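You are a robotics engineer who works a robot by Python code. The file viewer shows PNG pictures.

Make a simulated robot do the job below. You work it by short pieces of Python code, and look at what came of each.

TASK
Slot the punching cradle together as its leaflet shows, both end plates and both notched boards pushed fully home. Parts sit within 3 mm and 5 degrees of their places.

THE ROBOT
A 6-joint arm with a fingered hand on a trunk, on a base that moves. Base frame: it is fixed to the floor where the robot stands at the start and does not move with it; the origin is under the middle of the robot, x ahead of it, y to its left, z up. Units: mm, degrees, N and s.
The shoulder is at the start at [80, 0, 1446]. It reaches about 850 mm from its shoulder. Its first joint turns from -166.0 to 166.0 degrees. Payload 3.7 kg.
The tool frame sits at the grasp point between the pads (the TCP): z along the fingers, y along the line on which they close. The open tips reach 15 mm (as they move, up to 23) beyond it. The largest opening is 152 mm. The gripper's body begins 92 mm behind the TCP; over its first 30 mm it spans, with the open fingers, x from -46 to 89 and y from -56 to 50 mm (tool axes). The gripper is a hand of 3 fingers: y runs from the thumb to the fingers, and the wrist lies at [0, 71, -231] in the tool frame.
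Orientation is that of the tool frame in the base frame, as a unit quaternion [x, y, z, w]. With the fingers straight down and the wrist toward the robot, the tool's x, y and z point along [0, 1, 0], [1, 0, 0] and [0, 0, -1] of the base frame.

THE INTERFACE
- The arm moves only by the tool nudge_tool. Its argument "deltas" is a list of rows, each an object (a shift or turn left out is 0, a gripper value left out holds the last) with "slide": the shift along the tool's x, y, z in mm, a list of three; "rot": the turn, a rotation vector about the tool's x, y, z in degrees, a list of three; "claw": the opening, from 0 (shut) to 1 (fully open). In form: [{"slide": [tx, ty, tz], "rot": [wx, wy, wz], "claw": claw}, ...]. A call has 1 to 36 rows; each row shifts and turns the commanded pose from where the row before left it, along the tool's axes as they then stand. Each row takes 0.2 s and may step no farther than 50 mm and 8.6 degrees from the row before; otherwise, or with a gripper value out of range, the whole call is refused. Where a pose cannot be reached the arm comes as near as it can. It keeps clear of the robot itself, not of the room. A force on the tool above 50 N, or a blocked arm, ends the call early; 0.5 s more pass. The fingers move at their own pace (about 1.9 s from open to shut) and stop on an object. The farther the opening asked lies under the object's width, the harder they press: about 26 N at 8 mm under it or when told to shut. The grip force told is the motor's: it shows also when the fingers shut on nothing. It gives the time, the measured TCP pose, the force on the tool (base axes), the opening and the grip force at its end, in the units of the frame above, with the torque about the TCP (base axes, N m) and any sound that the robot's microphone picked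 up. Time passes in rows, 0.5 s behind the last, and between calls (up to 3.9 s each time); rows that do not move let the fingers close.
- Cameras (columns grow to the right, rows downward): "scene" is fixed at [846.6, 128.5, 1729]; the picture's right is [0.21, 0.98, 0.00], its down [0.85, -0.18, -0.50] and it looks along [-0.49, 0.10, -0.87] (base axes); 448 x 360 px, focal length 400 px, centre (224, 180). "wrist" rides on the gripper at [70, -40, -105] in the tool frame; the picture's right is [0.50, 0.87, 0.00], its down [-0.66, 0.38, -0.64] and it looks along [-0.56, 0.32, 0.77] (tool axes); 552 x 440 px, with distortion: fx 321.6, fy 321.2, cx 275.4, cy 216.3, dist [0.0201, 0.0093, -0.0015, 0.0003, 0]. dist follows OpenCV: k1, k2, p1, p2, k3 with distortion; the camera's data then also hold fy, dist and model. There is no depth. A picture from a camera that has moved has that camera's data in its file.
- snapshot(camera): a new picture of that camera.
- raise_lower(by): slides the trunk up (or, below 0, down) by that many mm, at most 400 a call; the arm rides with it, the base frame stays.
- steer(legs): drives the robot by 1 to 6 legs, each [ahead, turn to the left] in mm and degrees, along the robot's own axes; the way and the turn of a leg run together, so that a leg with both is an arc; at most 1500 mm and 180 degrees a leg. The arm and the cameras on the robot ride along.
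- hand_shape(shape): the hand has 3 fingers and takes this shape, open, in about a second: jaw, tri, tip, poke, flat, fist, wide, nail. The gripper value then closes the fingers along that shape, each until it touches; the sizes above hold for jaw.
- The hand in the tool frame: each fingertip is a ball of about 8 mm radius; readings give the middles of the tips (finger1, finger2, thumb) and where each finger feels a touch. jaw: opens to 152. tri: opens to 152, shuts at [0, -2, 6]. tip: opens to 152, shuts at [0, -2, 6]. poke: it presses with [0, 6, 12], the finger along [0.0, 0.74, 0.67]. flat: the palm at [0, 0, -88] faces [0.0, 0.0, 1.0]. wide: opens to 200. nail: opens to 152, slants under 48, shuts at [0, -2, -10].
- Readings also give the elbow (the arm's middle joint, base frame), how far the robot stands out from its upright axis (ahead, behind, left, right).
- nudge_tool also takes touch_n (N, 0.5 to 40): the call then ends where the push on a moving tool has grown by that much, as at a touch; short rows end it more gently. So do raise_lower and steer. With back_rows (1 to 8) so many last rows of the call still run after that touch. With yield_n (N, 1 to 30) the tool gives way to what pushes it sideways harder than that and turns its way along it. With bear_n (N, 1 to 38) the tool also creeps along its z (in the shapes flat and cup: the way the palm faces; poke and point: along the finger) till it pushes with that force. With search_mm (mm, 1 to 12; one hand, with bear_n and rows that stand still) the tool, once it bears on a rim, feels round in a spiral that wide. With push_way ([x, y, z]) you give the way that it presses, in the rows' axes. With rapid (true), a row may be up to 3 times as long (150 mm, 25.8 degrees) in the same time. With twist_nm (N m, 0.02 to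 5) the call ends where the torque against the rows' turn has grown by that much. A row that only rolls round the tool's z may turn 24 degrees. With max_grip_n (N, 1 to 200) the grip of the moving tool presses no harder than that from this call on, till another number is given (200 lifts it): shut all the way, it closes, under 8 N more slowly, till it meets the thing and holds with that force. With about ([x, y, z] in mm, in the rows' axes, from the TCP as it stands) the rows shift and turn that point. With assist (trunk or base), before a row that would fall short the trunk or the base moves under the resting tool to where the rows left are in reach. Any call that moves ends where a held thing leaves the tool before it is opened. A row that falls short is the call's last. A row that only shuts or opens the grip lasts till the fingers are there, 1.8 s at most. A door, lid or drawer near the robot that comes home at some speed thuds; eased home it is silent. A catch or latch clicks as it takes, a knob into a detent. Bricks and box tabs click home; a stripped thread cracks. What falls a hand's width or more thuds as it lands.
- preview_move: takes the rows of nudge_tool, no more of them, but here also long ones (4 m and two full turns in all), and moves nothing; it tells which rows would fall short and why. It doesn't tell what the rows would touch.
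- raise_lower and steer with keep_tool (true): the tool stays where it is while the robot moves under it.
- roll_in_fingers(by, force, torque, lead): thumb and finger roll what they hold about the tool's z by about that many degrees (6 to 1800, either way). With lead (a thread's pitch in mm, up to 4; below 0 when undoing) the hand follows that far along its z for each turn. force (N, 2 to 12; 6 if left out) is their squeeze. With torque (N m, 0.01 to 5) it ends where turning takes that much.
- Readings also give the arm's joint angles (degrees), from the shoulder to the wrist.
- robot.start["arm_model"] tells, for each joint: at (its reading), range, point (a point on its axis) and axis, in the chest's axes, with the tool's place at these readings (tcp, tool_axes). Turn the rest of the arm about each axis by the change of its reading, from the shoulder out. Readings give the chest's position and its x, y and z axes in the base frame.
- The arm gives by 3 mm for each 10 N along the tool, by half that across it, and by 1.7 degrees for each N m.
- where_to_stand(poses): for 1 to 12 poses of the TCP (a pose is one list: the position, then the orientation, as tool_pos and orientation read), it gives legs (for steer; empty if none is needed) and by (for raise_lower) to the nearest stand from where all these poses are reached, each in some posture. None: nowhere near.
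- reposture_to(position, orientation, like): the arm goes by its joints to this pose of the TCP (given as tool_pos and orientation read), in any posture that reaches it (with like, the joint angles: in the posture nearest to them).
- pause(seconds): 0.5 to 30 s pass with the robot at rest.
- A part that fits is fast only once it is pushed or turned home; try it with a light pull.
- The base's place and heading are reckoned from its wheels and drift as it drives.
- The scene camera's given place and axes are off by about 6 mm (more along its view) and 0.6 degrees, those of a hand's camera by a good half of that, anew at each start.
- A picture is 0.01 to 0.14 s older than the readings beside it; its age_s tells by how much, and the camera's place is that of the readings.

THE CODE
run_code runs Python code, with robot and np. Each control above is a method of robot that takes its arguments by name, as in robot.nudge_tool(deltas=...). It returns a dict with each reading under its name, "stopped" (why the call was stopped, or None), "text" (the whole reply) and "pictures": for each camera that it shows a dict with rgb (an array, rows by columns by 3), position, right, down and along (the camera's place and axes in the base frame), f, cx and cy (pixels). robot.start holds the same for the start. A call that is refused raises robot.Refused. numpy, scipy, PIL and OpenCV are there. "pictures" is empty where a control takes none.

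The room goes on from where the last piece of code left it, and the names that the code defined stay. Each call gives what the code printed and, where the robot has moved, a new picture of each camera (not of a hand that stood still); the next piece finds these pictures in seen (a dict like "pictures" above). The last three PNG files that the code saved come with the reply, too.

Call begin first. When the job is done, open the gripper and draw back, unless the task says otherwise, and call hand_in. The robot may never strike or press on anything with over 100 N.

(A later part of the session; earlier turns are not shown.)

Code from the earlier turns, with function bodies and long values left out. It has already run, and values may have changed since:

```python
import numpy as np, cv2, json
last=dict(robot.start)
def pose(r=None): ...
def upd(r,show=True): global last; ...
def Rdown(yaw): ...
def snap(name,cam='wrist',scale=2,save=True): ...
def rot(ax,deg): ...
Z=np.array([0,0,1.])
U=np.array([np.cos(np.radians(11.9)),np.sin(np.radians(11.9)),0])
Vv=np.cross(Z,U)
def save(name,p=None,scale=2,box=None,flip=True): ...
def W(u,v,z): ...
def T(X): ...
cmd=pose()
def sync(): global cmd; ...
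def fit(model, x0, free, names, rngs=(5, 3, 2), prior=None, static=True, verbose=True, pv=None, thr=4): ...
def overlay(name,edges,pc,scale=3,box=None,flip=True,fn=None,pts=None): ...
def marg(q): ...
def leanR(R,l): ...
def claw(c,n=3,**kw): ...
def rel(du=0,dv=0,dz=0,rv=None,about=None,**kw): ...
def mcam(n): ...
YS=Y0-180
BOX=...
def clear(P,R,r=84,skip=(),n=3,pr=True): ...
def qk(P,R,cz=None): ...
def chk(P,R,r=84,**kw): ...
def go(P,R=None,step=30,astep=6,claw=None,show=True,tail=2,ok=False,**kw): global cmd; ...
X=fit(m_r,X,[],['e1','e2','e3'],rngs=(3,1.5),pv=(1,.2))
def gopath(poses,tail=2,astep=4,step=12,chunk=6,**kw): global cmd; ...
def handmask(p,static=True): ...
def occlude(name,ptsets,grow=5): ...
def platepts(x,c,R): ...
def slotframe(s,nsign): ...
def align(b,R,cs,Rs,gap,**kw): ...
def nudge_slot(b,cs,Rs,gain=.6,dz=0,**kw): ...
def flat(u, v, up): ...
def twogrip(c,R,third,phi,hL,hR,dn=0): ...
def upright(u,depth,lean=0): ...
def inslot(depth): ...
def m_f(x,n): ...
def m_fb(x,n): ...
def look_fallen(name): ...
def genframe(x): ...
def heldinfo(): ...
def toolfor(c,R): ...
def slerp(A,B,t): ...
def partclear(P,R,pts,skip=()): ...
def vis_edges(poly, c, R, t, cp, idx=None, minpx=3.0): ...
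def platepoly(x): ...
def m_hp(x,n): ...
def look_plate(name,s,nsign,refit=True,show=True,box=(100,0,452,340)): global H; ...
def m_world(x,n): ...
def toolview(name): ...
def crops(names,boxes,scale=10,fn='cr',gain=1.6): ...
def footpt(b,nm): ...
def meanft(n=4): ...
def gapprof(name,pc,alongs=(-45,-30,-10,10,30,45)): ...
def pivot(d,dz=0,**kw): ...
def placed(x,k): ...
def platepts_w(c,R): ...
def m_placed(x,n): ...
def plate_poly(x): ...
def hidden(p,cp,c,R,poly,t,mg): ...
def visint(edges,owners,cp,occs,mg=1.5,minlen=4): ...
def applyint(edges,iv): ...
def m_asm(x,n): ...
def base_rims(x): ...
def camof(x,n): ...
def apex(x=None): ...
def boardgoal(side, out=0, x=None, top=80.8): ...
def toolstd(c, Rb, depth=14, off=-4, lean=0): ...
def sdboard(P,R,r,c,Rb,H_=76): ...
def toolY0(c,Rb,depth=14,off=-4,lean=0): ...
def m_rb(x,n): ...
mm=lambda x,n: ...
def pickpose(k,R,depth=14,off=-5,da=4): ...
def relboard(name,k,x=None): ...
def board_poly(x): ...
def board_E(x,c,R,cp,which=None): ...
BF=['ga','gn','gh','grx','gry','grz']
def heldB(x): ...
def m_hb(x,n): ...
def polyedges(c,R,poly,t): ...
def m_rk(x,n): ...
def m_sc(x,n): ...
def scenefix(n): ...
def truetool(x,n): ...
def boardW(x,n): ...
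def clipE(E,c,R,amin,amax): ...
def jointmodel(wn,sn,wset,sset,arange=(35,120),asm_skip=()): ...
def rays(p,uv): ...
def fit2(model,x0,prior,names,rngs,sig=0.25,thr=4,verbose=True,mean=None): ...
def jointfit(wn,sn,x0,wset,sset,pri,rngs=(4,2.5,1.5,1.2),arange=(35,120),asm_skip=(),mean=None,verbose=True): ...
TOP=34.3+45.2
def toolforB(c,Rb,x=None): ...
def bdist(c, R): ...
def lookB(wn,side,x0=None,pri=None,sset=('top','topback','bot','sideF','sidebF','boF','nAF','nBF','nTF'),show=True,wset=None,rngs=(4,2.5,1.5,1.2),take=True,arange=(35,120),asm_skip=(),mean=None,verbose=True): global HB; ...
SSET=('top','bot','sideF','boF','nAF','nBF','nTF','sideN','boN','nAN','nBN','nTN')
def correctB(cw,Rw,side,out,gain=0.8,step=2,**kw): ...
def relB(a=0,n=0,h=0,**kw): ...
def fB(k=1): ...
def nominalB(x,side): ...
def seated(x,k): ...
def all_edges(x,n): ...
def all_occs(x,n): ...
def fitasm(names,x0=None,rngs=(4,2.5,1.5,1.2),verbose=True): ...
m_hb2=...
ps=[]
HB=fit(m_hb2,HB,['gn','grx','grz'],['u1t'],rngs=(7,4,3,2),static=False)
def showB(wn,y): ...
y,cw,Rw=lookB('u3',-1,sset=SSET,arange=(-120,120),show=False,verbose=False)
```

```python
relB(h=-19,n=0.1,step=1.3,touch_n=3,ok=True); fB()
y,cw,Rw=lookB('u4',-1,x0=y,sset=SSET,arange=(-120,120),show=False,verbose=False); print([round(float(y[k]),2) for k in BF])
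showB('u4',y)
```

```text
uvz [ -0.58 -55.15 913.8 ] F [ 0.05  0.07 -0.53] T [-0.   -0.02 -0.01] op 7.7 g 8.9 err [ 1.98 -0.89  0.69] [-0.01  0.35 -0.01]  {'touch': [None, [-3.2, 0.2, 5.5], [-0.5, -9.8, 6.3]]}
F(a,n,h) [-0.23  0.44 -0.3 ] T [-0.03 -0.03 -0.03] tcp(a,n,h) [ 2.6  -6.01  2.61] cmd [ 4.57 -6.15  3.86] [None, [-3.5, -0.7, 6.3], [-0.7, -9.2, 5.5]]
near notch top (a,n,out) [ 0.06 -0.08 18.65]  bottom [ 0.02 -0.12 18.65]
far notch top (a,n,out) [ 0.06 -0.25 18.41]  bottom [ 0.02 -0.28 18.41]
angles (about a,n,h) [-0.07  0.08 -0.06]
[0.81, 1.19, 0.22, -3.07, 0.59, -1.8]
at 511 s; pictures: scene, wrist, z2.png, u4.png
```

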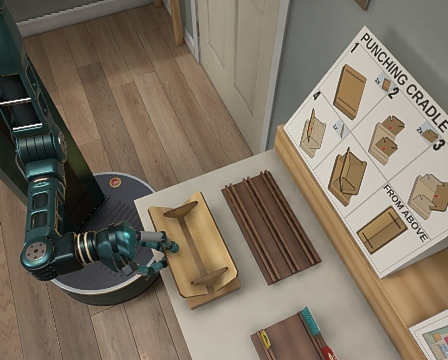

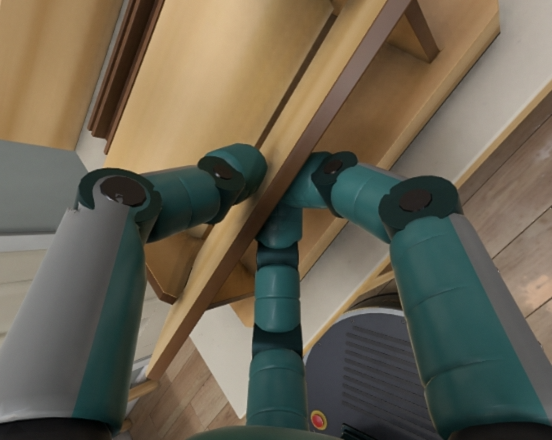

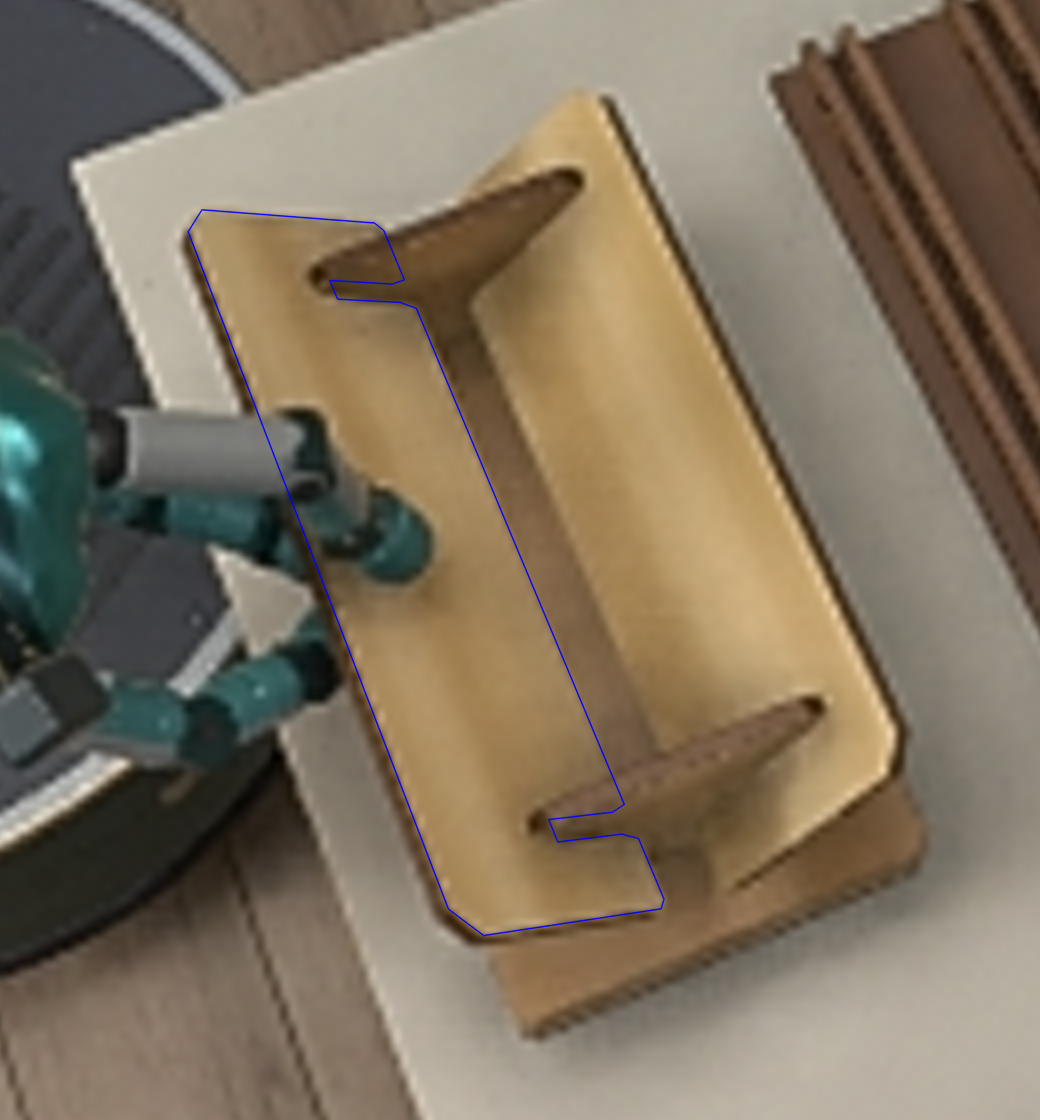

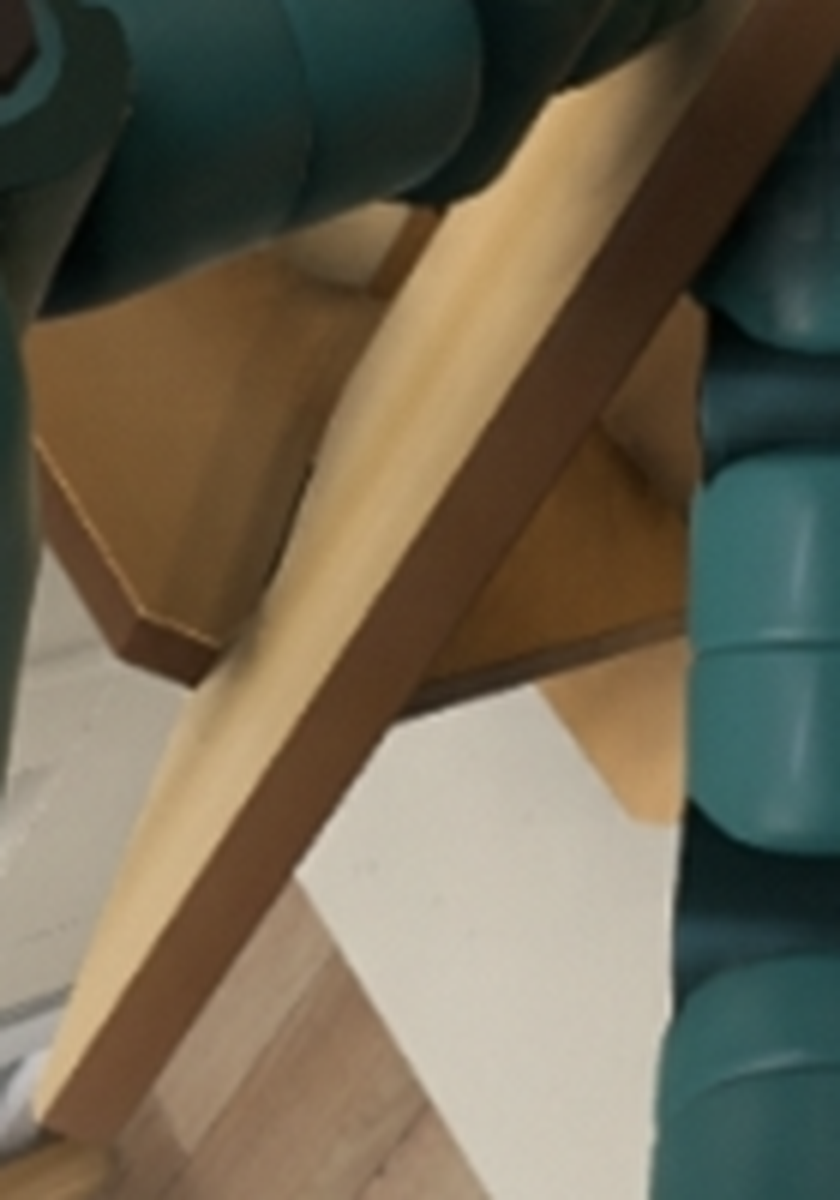

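```python
relB(h=-12,step=1.3,touch_n=3,ok=True); fB()
relB(h=-10,step=0.8,touch_n=3,ok=True); fB()
for i in range(5):
    relB(h=-0.8,step=0.8,show=False,ok=True); f=fB()
    if f[2]>4.5: break
y,cw,Rw=lookB('u5',-1,x0=y,sset=SSET,arange=(-120,120),show=False,verbose=False); print([round(float(y[k]),2) for k in BF])
showB('u5',y)
```

```text
uvz [  0.92 -46.67 905.2 ] F [-0.17 -0.2  -0.34] T [-0.04  0.02  0.02] op 7.2 g 9.0 err [ 0.52 -0.89  0.8 ] [-0.02  0.25 -0.06]  {'touch': [None, [-2.5, 0.5, 6.0], [-0.5, -8.8, 5.5]]}
F(a,n,h) [-0.   -0.47 -0.6 ] T [ 0.01 -0.03  0.  ] tcp(a,n,h) [ 4.14 -6.03 -9.25] cmd [ 4.57 -6.15 -8.14] [None, [-3.4, 0.2, 6.3], [-0.1, -9.3, 6.2]]
uvz [ -0.12 -42.83 899.5 ] F [0.17 0.27 0.1 ] T [-0.01 -0.01 -0.01] op 7.6 g 9.2 err [ 1.59  2.34 -0.57] [-0.12  0.27 -0.07] STOP stopped in row 12: the force on the tool changed by as much as was asked; the commanded pose now lies on the row's line, as far along as the tool got {'touch': [None, [-2.3, 0.1, 5.5], [0.0, -9.4, 6.0]], 'stopped in row 12': "the force on the tool changed by as much as was asked; the commanded pose now lies on the row's line, as far along as the tool got"}
F(a,n,h) [-0.25  0.39  0.8 ] T [-0.01  0.01 -0.02] tcp(a,n,h) [  2.98  -7.4  -16.08] cmd [  2.98  -7.4  -16.08] [None, [-2.8, -0.2, 6.8], [-0.2, -8.6, 6.7]]
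F(a,n,h) [-0.28 -0.38  0.54] T [ 0.    0.01 -0.01] tcp(a,n,h) [  3.41  -5.76 -15.75] cmd [  2.98  -7.4  -16.88] [None, [-3.3, 0.4, 6.1], [0.0, -8.8, 5.6]]
F(a,n,h) [-0.42 -0.44  0.19] T [-0.   -0.01 -0.  ] tcp(a,n,h) [  3.31  -5.74 -15.76] cmd [  2.98  -7.4  -17.68] [None, [-3.3, 0.2, 5.9], [0.0, -9.4, 5.8]]
F(a,n,h) [0.47 0.1  2.99] T [ 0.02  0.   -0.  ] tcp(a,n,h) [  2.37  -6.21 -17.41] cmd [  2.98  -7.4  -18.48] [None, [-3.3, -0.5, 6.1], [-1.1, -9.4, 6.2]]
F(a,n,h) [0.76 1.03 2.63] T [-0.    0.04 -0.02] tcp(a,n,h) [  2.4   -6.21 -17.55] cmd [  2.98  -7.4  -19.28] [None, [-3.3, -0.9, 4.9], [0.0, -9.5, 5.9]]
F(a,n,h) [0.33 0.8  5.7 ] T [ 0.03  0.   -0.  ] tcp(a,n,h) [  2.56  -6.16 -17.89] cmd [  2.98  -7.4  -20.08] [None, [-3.2, -0.5, 6.3], [0.1, -8.9, 5.9]]
near notch top (a,n,out) [-0.32  0.   -1.63]  bottom [-0.27 -0.18 -1.63]
far notch top (a,n,out) [-0.32 -0.4  -1.36]  bottom [-0.27 -0.58 -1.36]
angles (about a,n,h) [-0.35 -0.09 -0.14]
[0.54, 1.1, -0.14, -3.28, 0.67, -1.86]
at 528 s; pictures: scene, wrist, z2.png, u5.png
```

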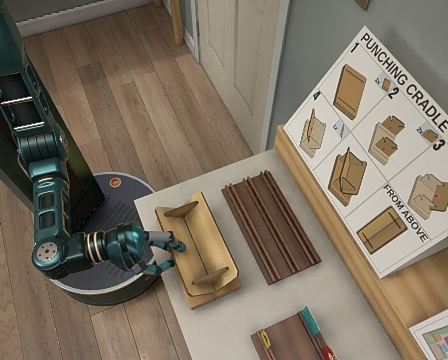

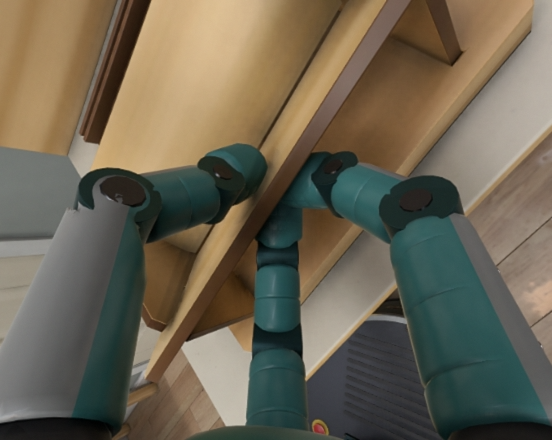

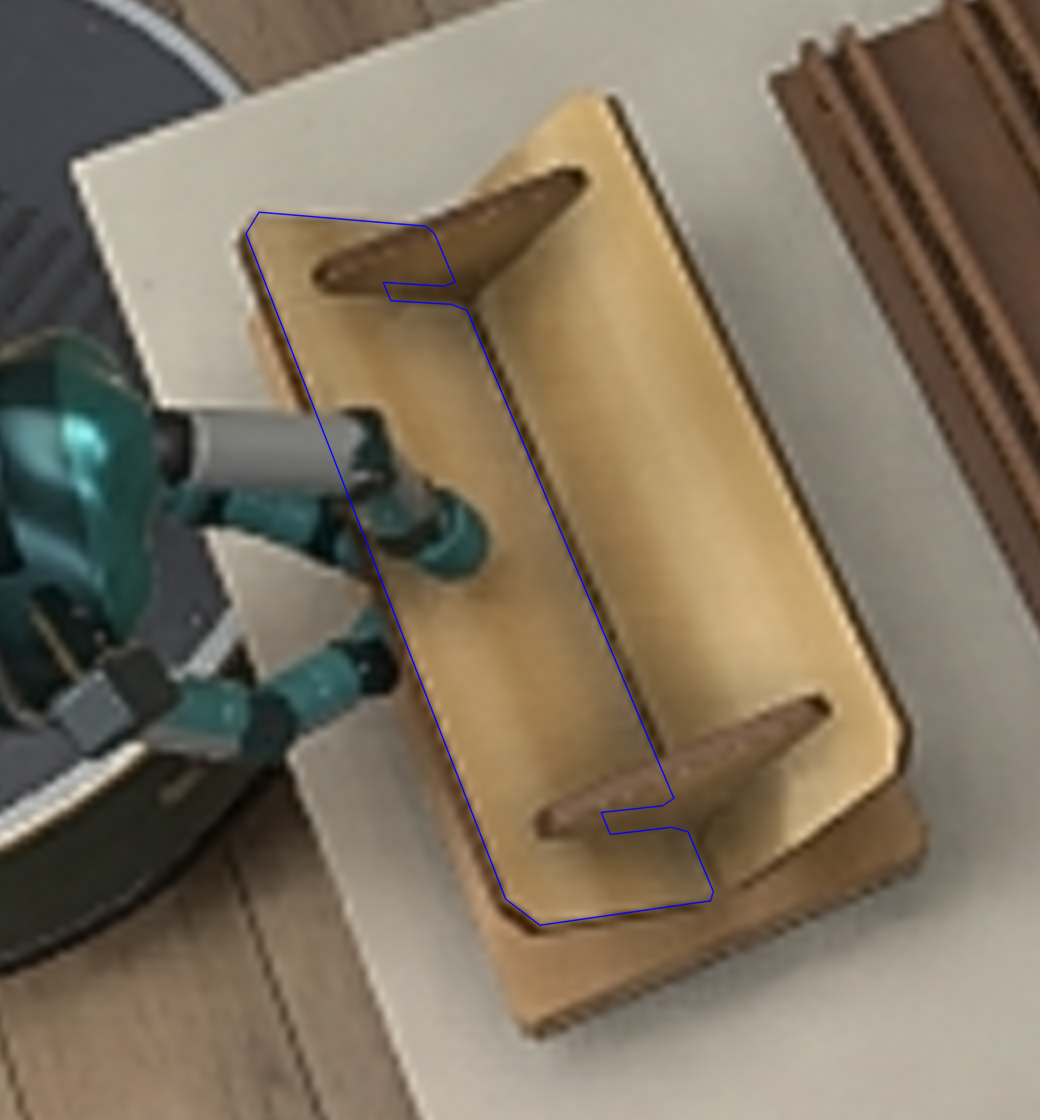

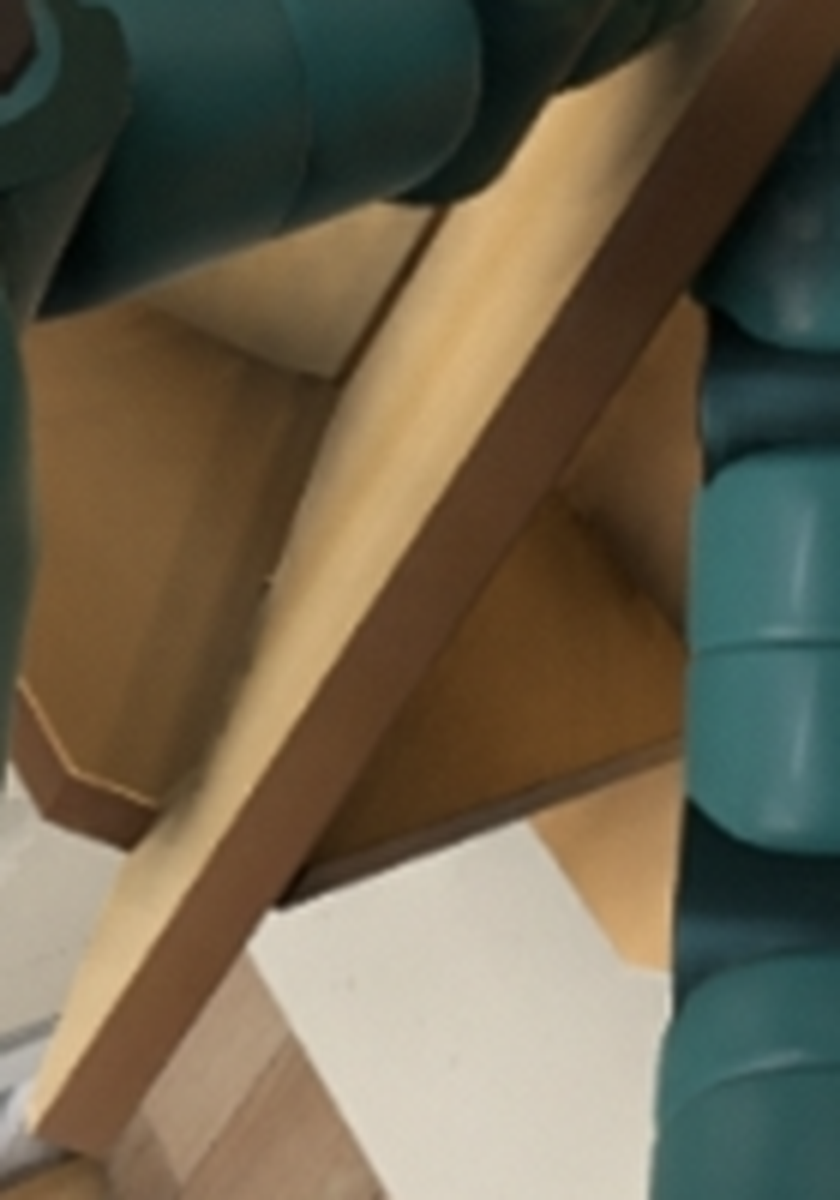

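```python
relB(h=2.4,n=0.6,step=1,show=False); fB()
claw(0.2,3)
fB()
relB(h=40,step=4,touch_n=2)
relB(h=30,step=10)
BOX['b2']=(-113,107,-54,6,860,919)
print(clear(*cmd,r=78))
claw(0.9,1)
snap('v1',save=False); snap('v1s',cam='scene',save=False); scenefix('v1s')
save('v1s',scale=8,box=(140,175,270,320),flip=False); save('v1',scale=2,flip=False)
```

```text
F(a,n,h) [ 0.29 -1.27  1.08] T [-0.04 -0.01 -0.01] tcp(a,n,h) [  2.07  -4.51 -17.56] cmd [  2.98  -6.8  -17.68] [None, [-4.5, -0.3, 6.1], [0.1, -9.0, 6.0]]
0.2 op 30.0 g 0.0 [[21.2, 12.5, 5.6], [-21.0, 12.0, 5.8], [-0.2, -24.0, 7.4]] r [24.61 24.19 24.  ] F [ 0.16 -0.77 -0.11] None {}
F(a,n,h) [-0.14  0.1  -0.08] T [0.01 0.02 0.01] tcp(a,n,h) [  2.03  -4.66 -16.27] cmd [  2.98  -6.8  -17.68] [None, [-4.5, -0.3, 6.1], [0.1, -9.0, 6.0]]
uvz [ -0.38 -67.74 929.2 ] F [-0.28 -0.01 -0.17] T [0.   0.01 0.  ] op 30.0 g 0.1 err [ 0.14 -1.82 -2.12] [0.1  0.04 0.16]  
uvz [ -0.98 -90.21 949.6 ] F [-0.25 -0.44  0.26] T [-0.02  0.01 -0.03] op 30.0 g 0.0 err [ 0.65 -0.56 -1.31] [0. 0. 0.]  
clear [(38.9, 'b2', 'f2'), (52.6, 'pn', 'f2'), (68.4, 'base', 'f2')]
38.9
0.9 op 135.5 g 0.1 [[65.8, 37.4, 5.7], [-67.0, 37.8, 5.9], [-0.8, -77.7, 5.9]] r [75.69 76.93 77.7 ] F [-0.04 -0.12  0.05] None {}
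at 538 s; pictures: scene, wrist, v1s.png, v1.png
```

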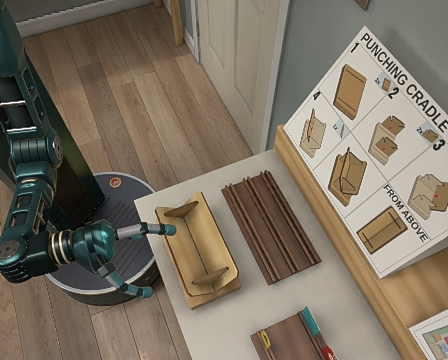

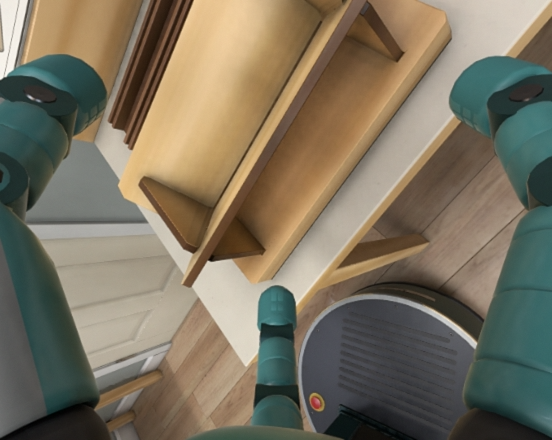

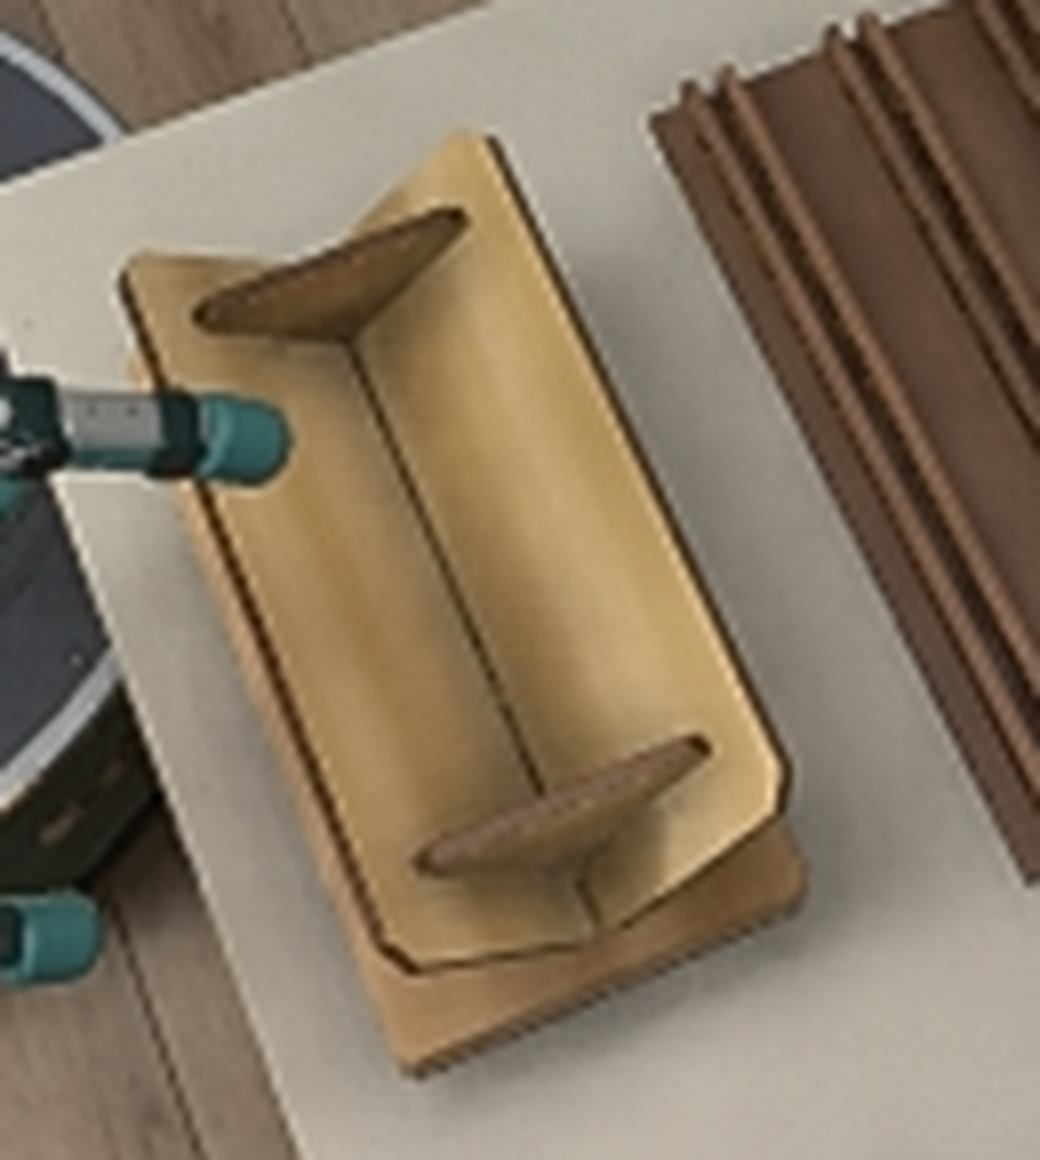

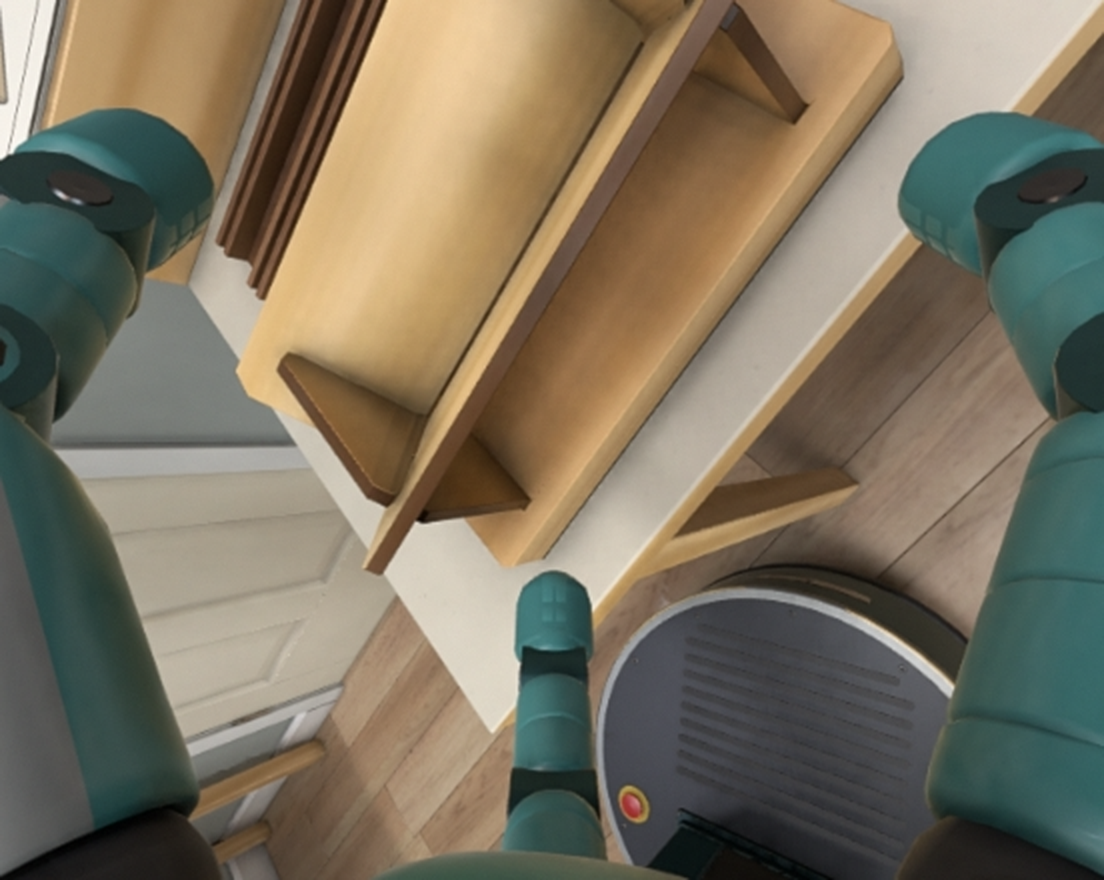

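```python
P0_,R0_=cmd
Pa,Ra=W(10,-20,1000),leanR(Rdown(YS),6)
ps=[(P0_+(Pa-P0_)*t+Z*15*np.sin(np.pi*t),slerp(R0_,Ra,t)) for t in np.linspace(0,1,10)[1:]]
mg=[round(marg(qk(P,R))) for P,R in ps]; cl=[round(clear(P,R,r=78,pr=False)) for P,R in ps]; print(mg,cl)
assert min(mg)>2 and min(cl)>25
gopath(ps,astep=6,step=20,chunk=9)
snap('v2',save=False)
for nm,P,R in (('v3',W(140,-15,985),Rdown(YS)),('v4',W(70,45,990),Rdown(YS))):
    chk(P,R,r=78); go(P,R,step=25); snap(nm,save=False)
SEATED=['k1','k2']
x5=fitasm(['v1','v2','v3','v4','v1s'])
overlay('v3',m_asm(x5,'v3'),camof(x5,'v3'),scale=4,box=(60,40,340,350),flip=False,fn='z2')
overlay('v2',m_asm(x5,'v2'),camof(x5,'v2'),scale=4,box=(60,0,360,320),flip=False,fn='z1')
```

```text
[19, 18, 17, 16, 13, 10, 7, 4, 2] [35, 33, 34, 38, 42, 47, 51, 55, 60]
Traceback (most recent call last):
  File "code160", line 5, in <module>
    assert min(mg)>2 and min(cl)>25
           ^^^^^^^^^^^^^^^^^^^^^^^^
AssertionError
at 538 s; pictures: none, as the robot has not moved
```

```python
r=robot.raise_lower(by=70); upd(r); sync()
P0_,R0_=cmd
Pa,Ra=W(10,-20,1000),leanR(Rdown(YS),6)
ps=[(P0_+(Pa-P0_)*t,slerp(R0_,Ra,t)) for t in np.linspace(0,1,10)[1:]]
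mg=[round(marg(qk(P,R))) for P,R in ps]; cl=[round(clear(P,R,r=78,pr=False)) for P,R in ps]; print(mg,cl)
assert min(mg)>2 and min(cl)>25
gopath(ps,astep=6,step=20,chunk=9)
snap('v2',save=False)
for nm,P,R in (('v3',W(135,-15,985),leanR(Rdown(YS),4)),('v4',W(70,45,990),Rdown(YS))):
    chk(P,R,r=78); assert marg(qk(P,R))>3; go(P,R,step=25); snap(nm,save=False)
SEATED=['k1','k2']
x5=fitasm(['v1','v2','v3','v4','v1s'])
overlay('v3',m_asm(x5,'v3'),camof(x5,'v3'),scale=4,box=(60,40,340,350),flip=False,fn='z2')
overlay('v2',m_asm(x5,'v2'),camof(x5,'v2'),scale=4,box=(60,0,360,320),flip=False,fn='z1')
```

```text
pos [527.9, 51.5, 1018.7] q [0.896, 0.074, 0.051, -0.434] F [0.4, -0.4, -0.3] T [0.0, -0.03, 0.01] open 135.5 grip 0.0 J [51.3, 12.1, 0.0, 92.2, 93.2, -97.2, 95.6] stopped None {}
[19, 19, 19, 19, 18, 16, 15, 13, 12] [62, 60, 59, 57, 57, 56, 57, 58, 60]
[   8.  -19. 1003.] J [  18.   24.    0.  102.   37. -104.  122.] op 135.5 g 0.0 e 3.5 None
q [ 22.  46.   0.  57.  38. -88. 106.] m 16 clear [(46.8, 'b2', 'f2'), (53.4, 'pf', 'f2'), (58.0, 'b1', 'th')]
uvz [134.12 -13.71 987.1 ] F [ 0.46  0.34 -0.25] T [-0.01 -0.03  0.01] op 135.5 g 0.1 err [ 0.88 -1.29 -2.1 ] [0.   0.04 0.01]  
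q [ 14.  40.   0.  70.  37. -92. 119.] m 22 clear [(56.5, 'b2', 'f2'), (56.6, 'b1', 'f2'), (79.2, 'pf', 'f1')]
uvz [ 69.75  45.54 991.5 ] F [-0.2   0.34  0.29] T [ 0.06 -0.02 -0.01] op 135.5 g 0.1 err [ 0.25 -0.54 -1.5 ] [0.14 0.21 0.01]  
{'qnn': '0.42±0.16', 'qna': '0.52±0.21', 'qnh': '70.71±0.34', 'qnlean': '-0.77±0.27', 'qntilt': '-0.06±0.19'}
{'qfn': '-0.68±0.11', 'qfa': '0.61±0.31', 'qfh': '72.34±0.37', 'qflean': '1.02±0.16', 'qftilt': '-0.43±0.31'}
{'k1a': '-0.06±0.12', 'k1n': '0.59±0.20', 'k1h': '0.11±0.13', 'k1rx': '-0.20±0.13', 'k1ry': '-0.02±0.08', 'k1rz': '-0.00±0.08'}
{'k2a': '-0.21±0.12', 'k2n': '0.29±0.12', 'k2h': '-0.70±0.16', 'k2rx': '-0.09±0.14', 'k2ry': '-0.08±0.09', 'k2rz': '0.06±0.07'}
{'bu': '-3.33±0.15', 'bv': '7.71±0.17', 'ba': '-0.21±0.10'}
at 545 s; pictures: scene, wrist, z2.png, z1.png
```

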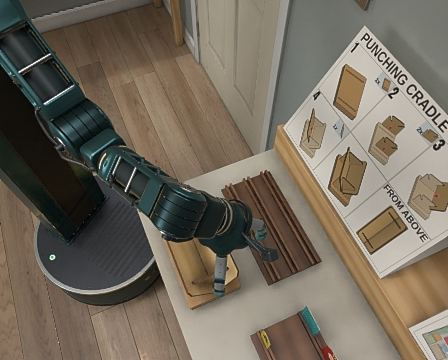

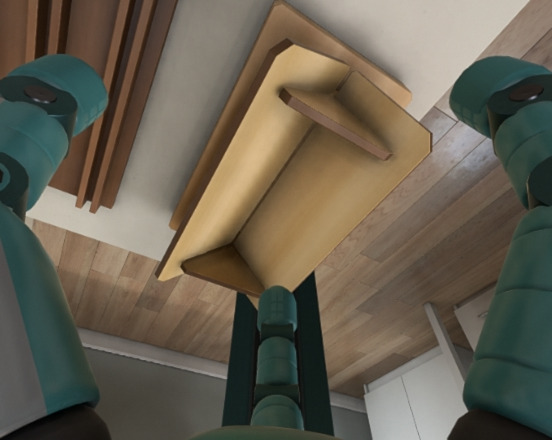

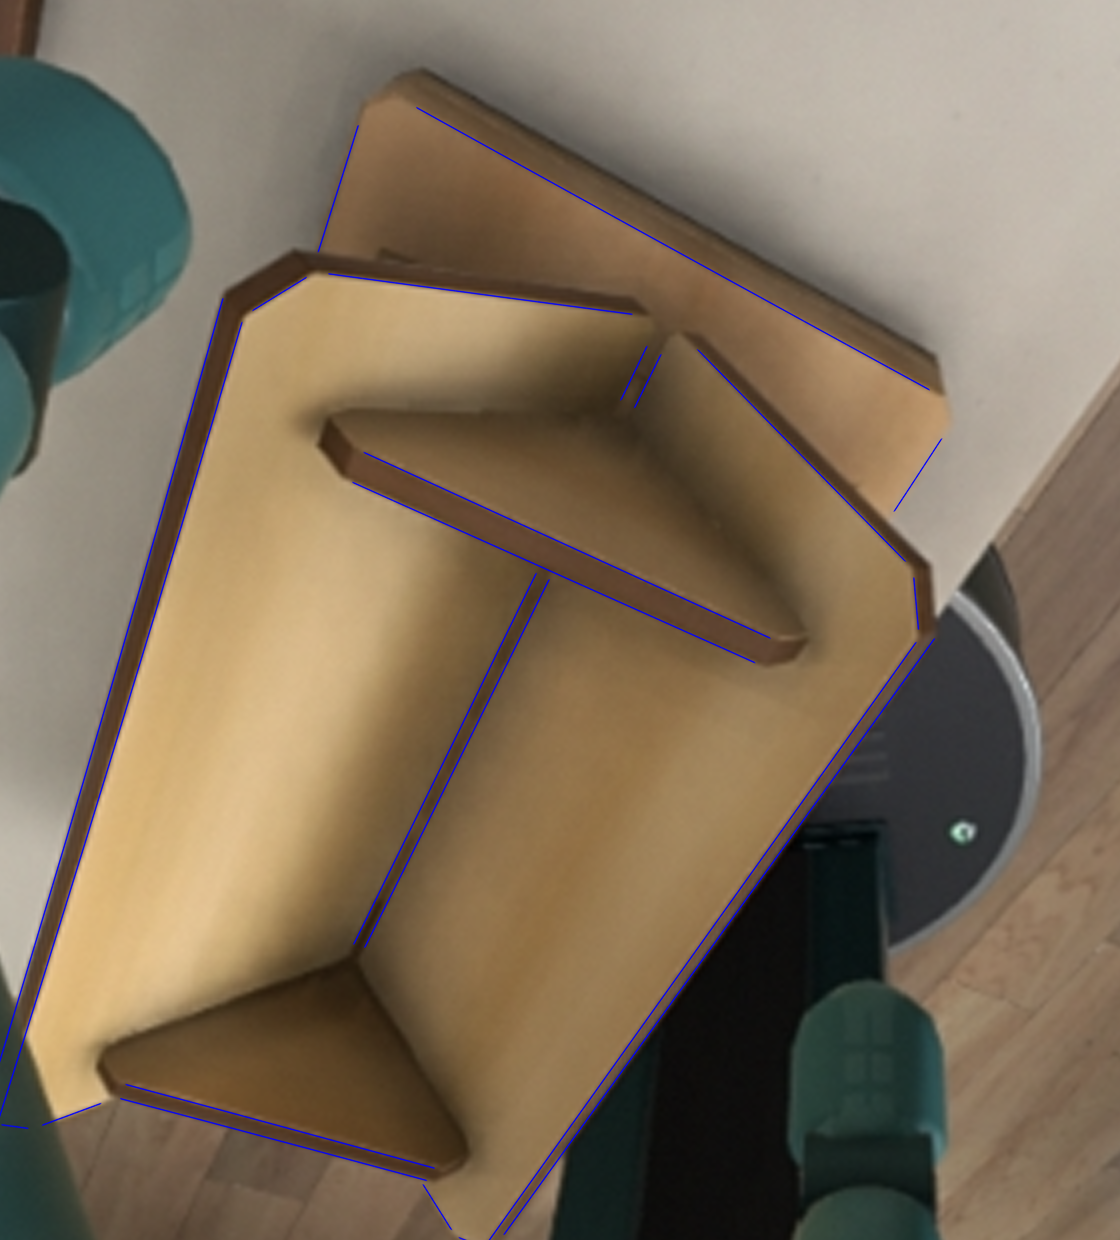

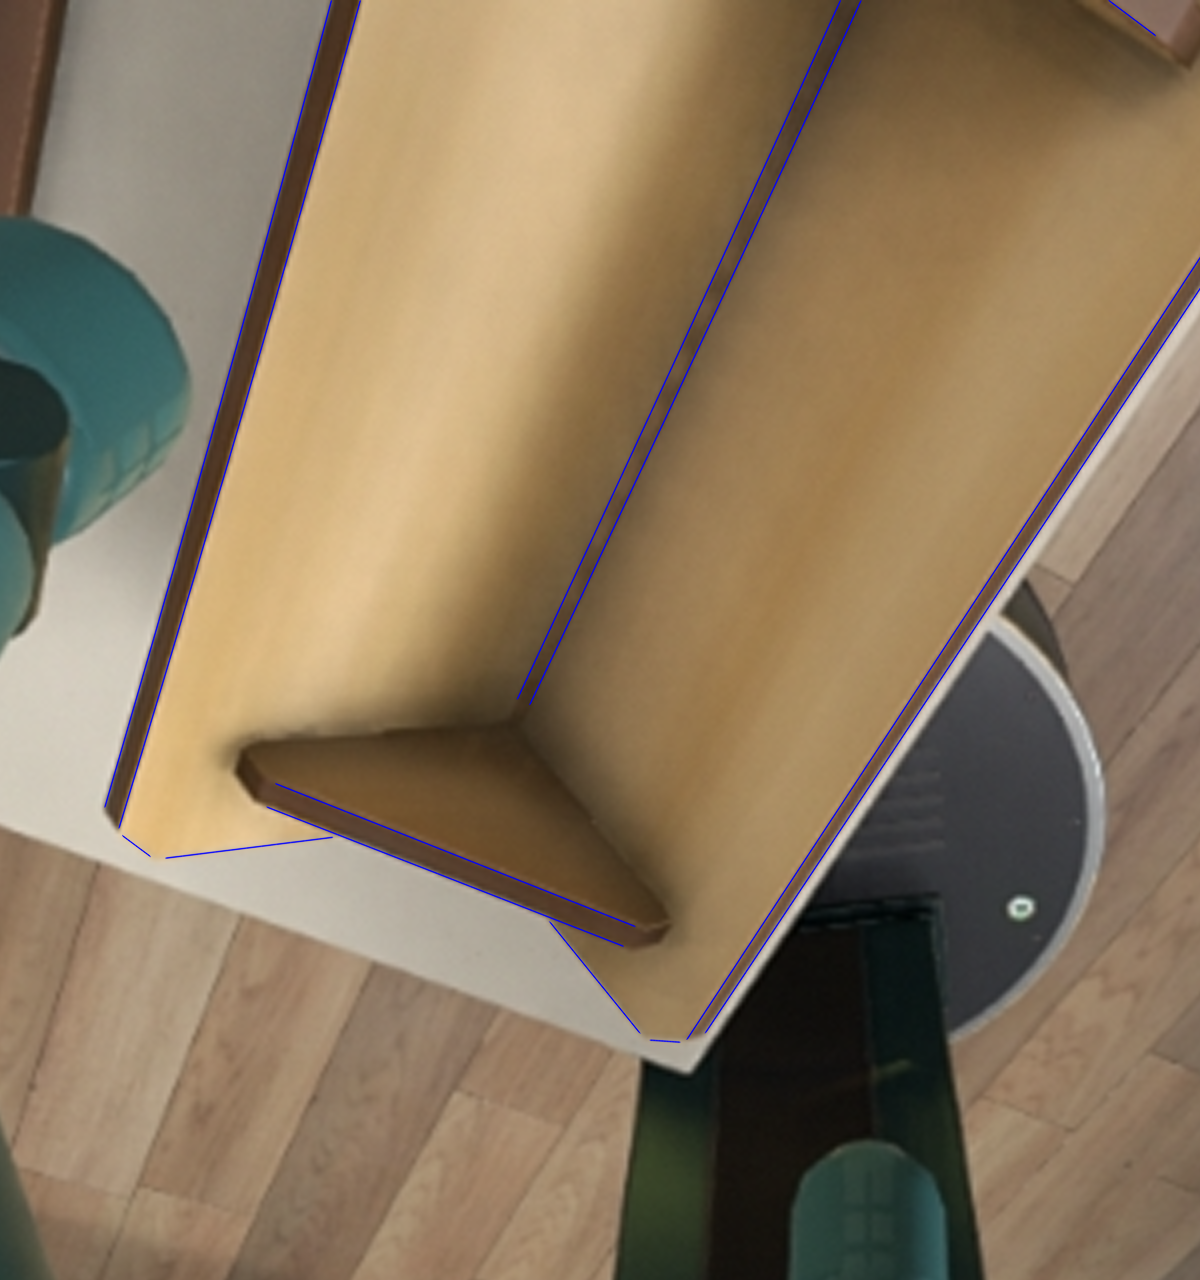

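```python
claw(0.0,3,max_grip_n=6)
def press(u):
    P=W(u,3.0,940); R=Rdown(YS)
    chk(P,R,r=8); chk(P-Z*12,R,r=8,skip=('pn','pf'))
    assert marg(qk(P,R))>4
    go(W(u,3.0,960),R,step=22,show=False); go(P,R,step=6,show=False)
    rel(dz=-16,step=1.5,touch_n=3,ok=True,show=False)
    for i in range(6):
        f=meanft(1); print(np.round(T(pose()[0]),1),np.round(f[0],1))
        if f[0][2]>8: break
        rel(dz=-1.0,step=1,show=False,ok=True)
    rel(dz=12,step=3,show=False); rel(dz=25,step=12,show=False)
press(81.5)
press(-88.0)
```

```text
0.0 op 0.0 g 5.6 [[5.7, 3.8, 6.7], [-7.1, 3.6, 6.6], [0.1, -7.5, 6.2]] r [6.85 7.96 7.5 ] F [ 0.08  0.01 -0.01] None {}
q [ 19.  38.   0.  63.  38. -88. 110.] m 19 clear [(6.5, 'b1', 'th'), (6.5, 'b2', 'f1'), (11.5, 'pf', 'th')]
q [ 19.  38.   0.  61.  38. -86. 108.] m 18 clear [(-5.5, 'b1', 'th'), (-5.5, 'b2', 'f1'), (71.0, 'base', 'f1')]
uvz [ 79.38   3.79 930.9 ] F [-1.29  0.61  0.5 ] T [-0.03  0.01  0.  ] op 0.0 g 6.1 err [ 2.12 -0.79 -6.9 ] [ 0.14  0.21 -0.1 ] STOP stopped in row 10: the force on the tool changed by as much as was asked; the commanded pose now lies on the row's line, as far along as the tool got {'stopped in row 10': "the force on the tool changed by as much as was asked; the commanded pose now lies on the row's line, as far along as the tool got"}
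[ 79.3   3.8 930.9] [ 0.8 -0.1  1.1]
[ 79.4   3.  929.8] [ 0.1 -0.3  2.5]
[ 79.4   3.  929.7] [-0.1 -0.6  4.1]
[ 79.6   2.9 929.7] [-0.9 -0.3  6. ]
[ 79.8   3.  929.5] [-0.4 -1.2  7.5]
[ 79.5   3.  929.5] [-0.1 -1.9  9. ]
q [ 11.  11.   0. 108.  36. -98. 127.] m 17 clear [(6.5, 'b1', 'th'), (6.5, 'b2', 'f1'), (11.5, 'pn', 'th')]
q [ 11.  10.   0. 107.  36. -96. 125.] m 19 clear [(-5.5, 'b1', 'th'), (-5.5, 'b2', 'f1'), (71.0, 'base', 'f1')]
uvz [-86.2    2.87 931.3 ] F [-0.17  0.14  2.  ] T [0.06 0.01 0.02] op 0.0 g 5.8 err [-1.8   0.13 -7.3 ] [-0.13 -0.1   0.14] STOP stopped in row 9: the force on the tool changed by as much as was asked; the commanded pose now lies on the row's line, as far along as the tool got {'stopped in row 9': "the force on the tool changed by as much as was asked; the commanded pose now lies on the row's line, as far along as the tool got"}
[-86.3   2.9 931.2] [ 0.5 -0.1  1.4]
[-86.3   2.9 931.2] [-0.2  0.1  3.2]
[-86.3   3.  931.1] [-0.3 -0.3  5.1]
[-86.3   3.1 931. ] [-0.2 -0.1  6.7]
[-86.2   3.3 930.8] [-0.3 -0.1  8.3]
at 577 s; pictures: scene, wrist
```

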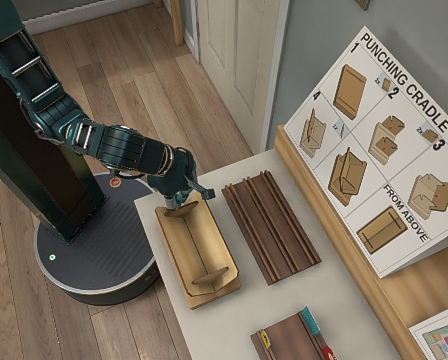

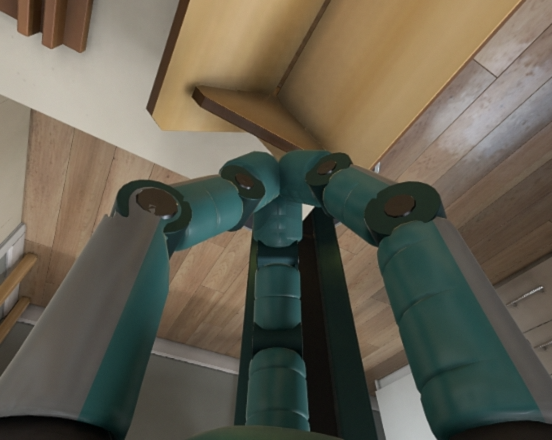

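```python
go(W(-60,5,1000),leanR(Rdown(YS),4),step=20,show=False)
claw(1.0,1,max_grip_n=200)
for nm,P,R in (('w1',W(70,45,995),Rdown(YS)),('w2',W(135,-15,990),leanR(Rdown(YS),4))):
    assert marg(qk(P,R))>3 and clear(P,R,r=84,pr=False)>30
    go(P,R,step=25,show=False); snap(nm,save=False)
# side view, then back off
Pb,Rb=W(-10,-120,1010),leanR(rot(U,45)@Rdown(YS),10)
P0_,R0_=cmd
ps=[(P0_+(Pb-P0_)*t+Z*25*np.sin(np.pi*t),slerp(R0_,Rb,t)) for t in np.linspace(0,1,12)[1:]]
mg=[round(marg(qk(P,R))) for P,R in ps]; cl=[round(clear(P,R,r=84,pr=False)) for P,R in ps]; print(mg,cl)
assert min(mg)>3 and min(cl)>30
gopath(ps,astep=6,step=22,chunk=12)
snap('w3',save=False)
r=robot.raise_lower(by=70); upd(r); sync()
Pc=cmd[0]-Vv*30+Z*10
chk(Pc,cmd[1],r=84)
if marg(qk(Pc,cmd[1]))>3: go(Pc,cmd[1],step=20)
r=robot.pause(seconds=2); upd(r)
snap('w4',save=False); snap('w4s',cam='scene',save=False); scenefix('w4s')
x6=fitasm(['w1','w2','w3','w4','w4s'],x0={**X,**{k:v for k,v in x5.items() if k[:2] in ('k1','k2') and '_' not in k}})
save('w4s',scale=4,box=(110,20,448,360),flip=False); save('w3',scale=2,flip=False)
```

```text
1.0 op 151.1 g 0.0 [[73.5, 41.8, 6.1], [-73.3, 41.8, 6.1], [-0.1, -84.0, 6.1]] r [84.55 84.38 84.  ] F [-0.02 -0.04 -0.22] None {}
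[21, 20, 18, 17, 17, 16, 16, 16, 15, 14, 13] [58, 64, 70, 75, 79, 82, 84, 84, 85, 86, 87]
[  -9. -121. 1009.] J [  55.   13.    0.   94.   89. -102.   99.] op 151.1 g 0.1 e 1.9 None
pos [525.1, 19.9, 1078.3] q [0.918, 0.071, 0.037, -0.388] F [-0.2, 0.0, -0.1] T [0.02, 0.01, 0.0] open 151.1 grip 0.0 J [54.6, 12.9, 0.0, 94.0, 88.8, -102.0, 99.3] stopped None {}
q [  59.   15.    0.   93.   91. -106.  101.] m 9 clear [(160.8, 'b2', 'f2'), (171.3, 'pn', 'f2'), (197.4, 'pf', 'f1')]
uvz [  -9.11 -151.79 1088.1 ] F [ 0.13 -0.35 -0.61] T [-0.   -0.01  0.  ] op 151.1 g 0.1 err [-0.38  1.33  0.2 ] [0. 0. 0.]  
pos [532.1, -10.7, 1089.0] q [0.918, 0.07, 0.038, -0.388] F [-0.8, 0.4, -0.2] T [-0.01, 0.0, 0.02] open 151.1 grip 0.0 J [58.9, 15.1, 0.0, 93.1, 90.5, -106.2, 100.6] stopped None {'mean force': [-0.05, -0.13, -0.05]}
{'qnn': '0.71±0.14', 'qna': '0.34±0.21', 'qnh': '71.46±0.34', 'qnlean': '-0.46±0.22', 'qntilt': '-0.08±0.23'}
{'qfn': '0.97±0.18', 'qfa': '0.97±0.34', 'qfh': '71.90±0.35', 'qflean': '-0.63±0.14', 'qftilt': '-0.38±0.31'}
{'k1a': '-0.01±0.12', 'k1n': '0.48±0.21', 'k1h': '0.38±0.15', 'k1rx': '-0.23±0.15', 'k1ry': '-0.07±0.08', 'k1rz': '-0.08±0.09'}
{'k2a': '0.03±0.15', 'k2n': '0.72±0.14', 'k2h': '-0.53±0.19', 'k2rx': '-0.15±0.13', 'k2ry': '-0.17±0.10', 'k2rz': '0.13±0.07'}
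{'bu': '-3.31±0.16', 'bv': '7.75±0.17', 'ba': '-0.26±0.10'}
at 590 s; pictures: scene, wrist, w4s.png, w3.png
```

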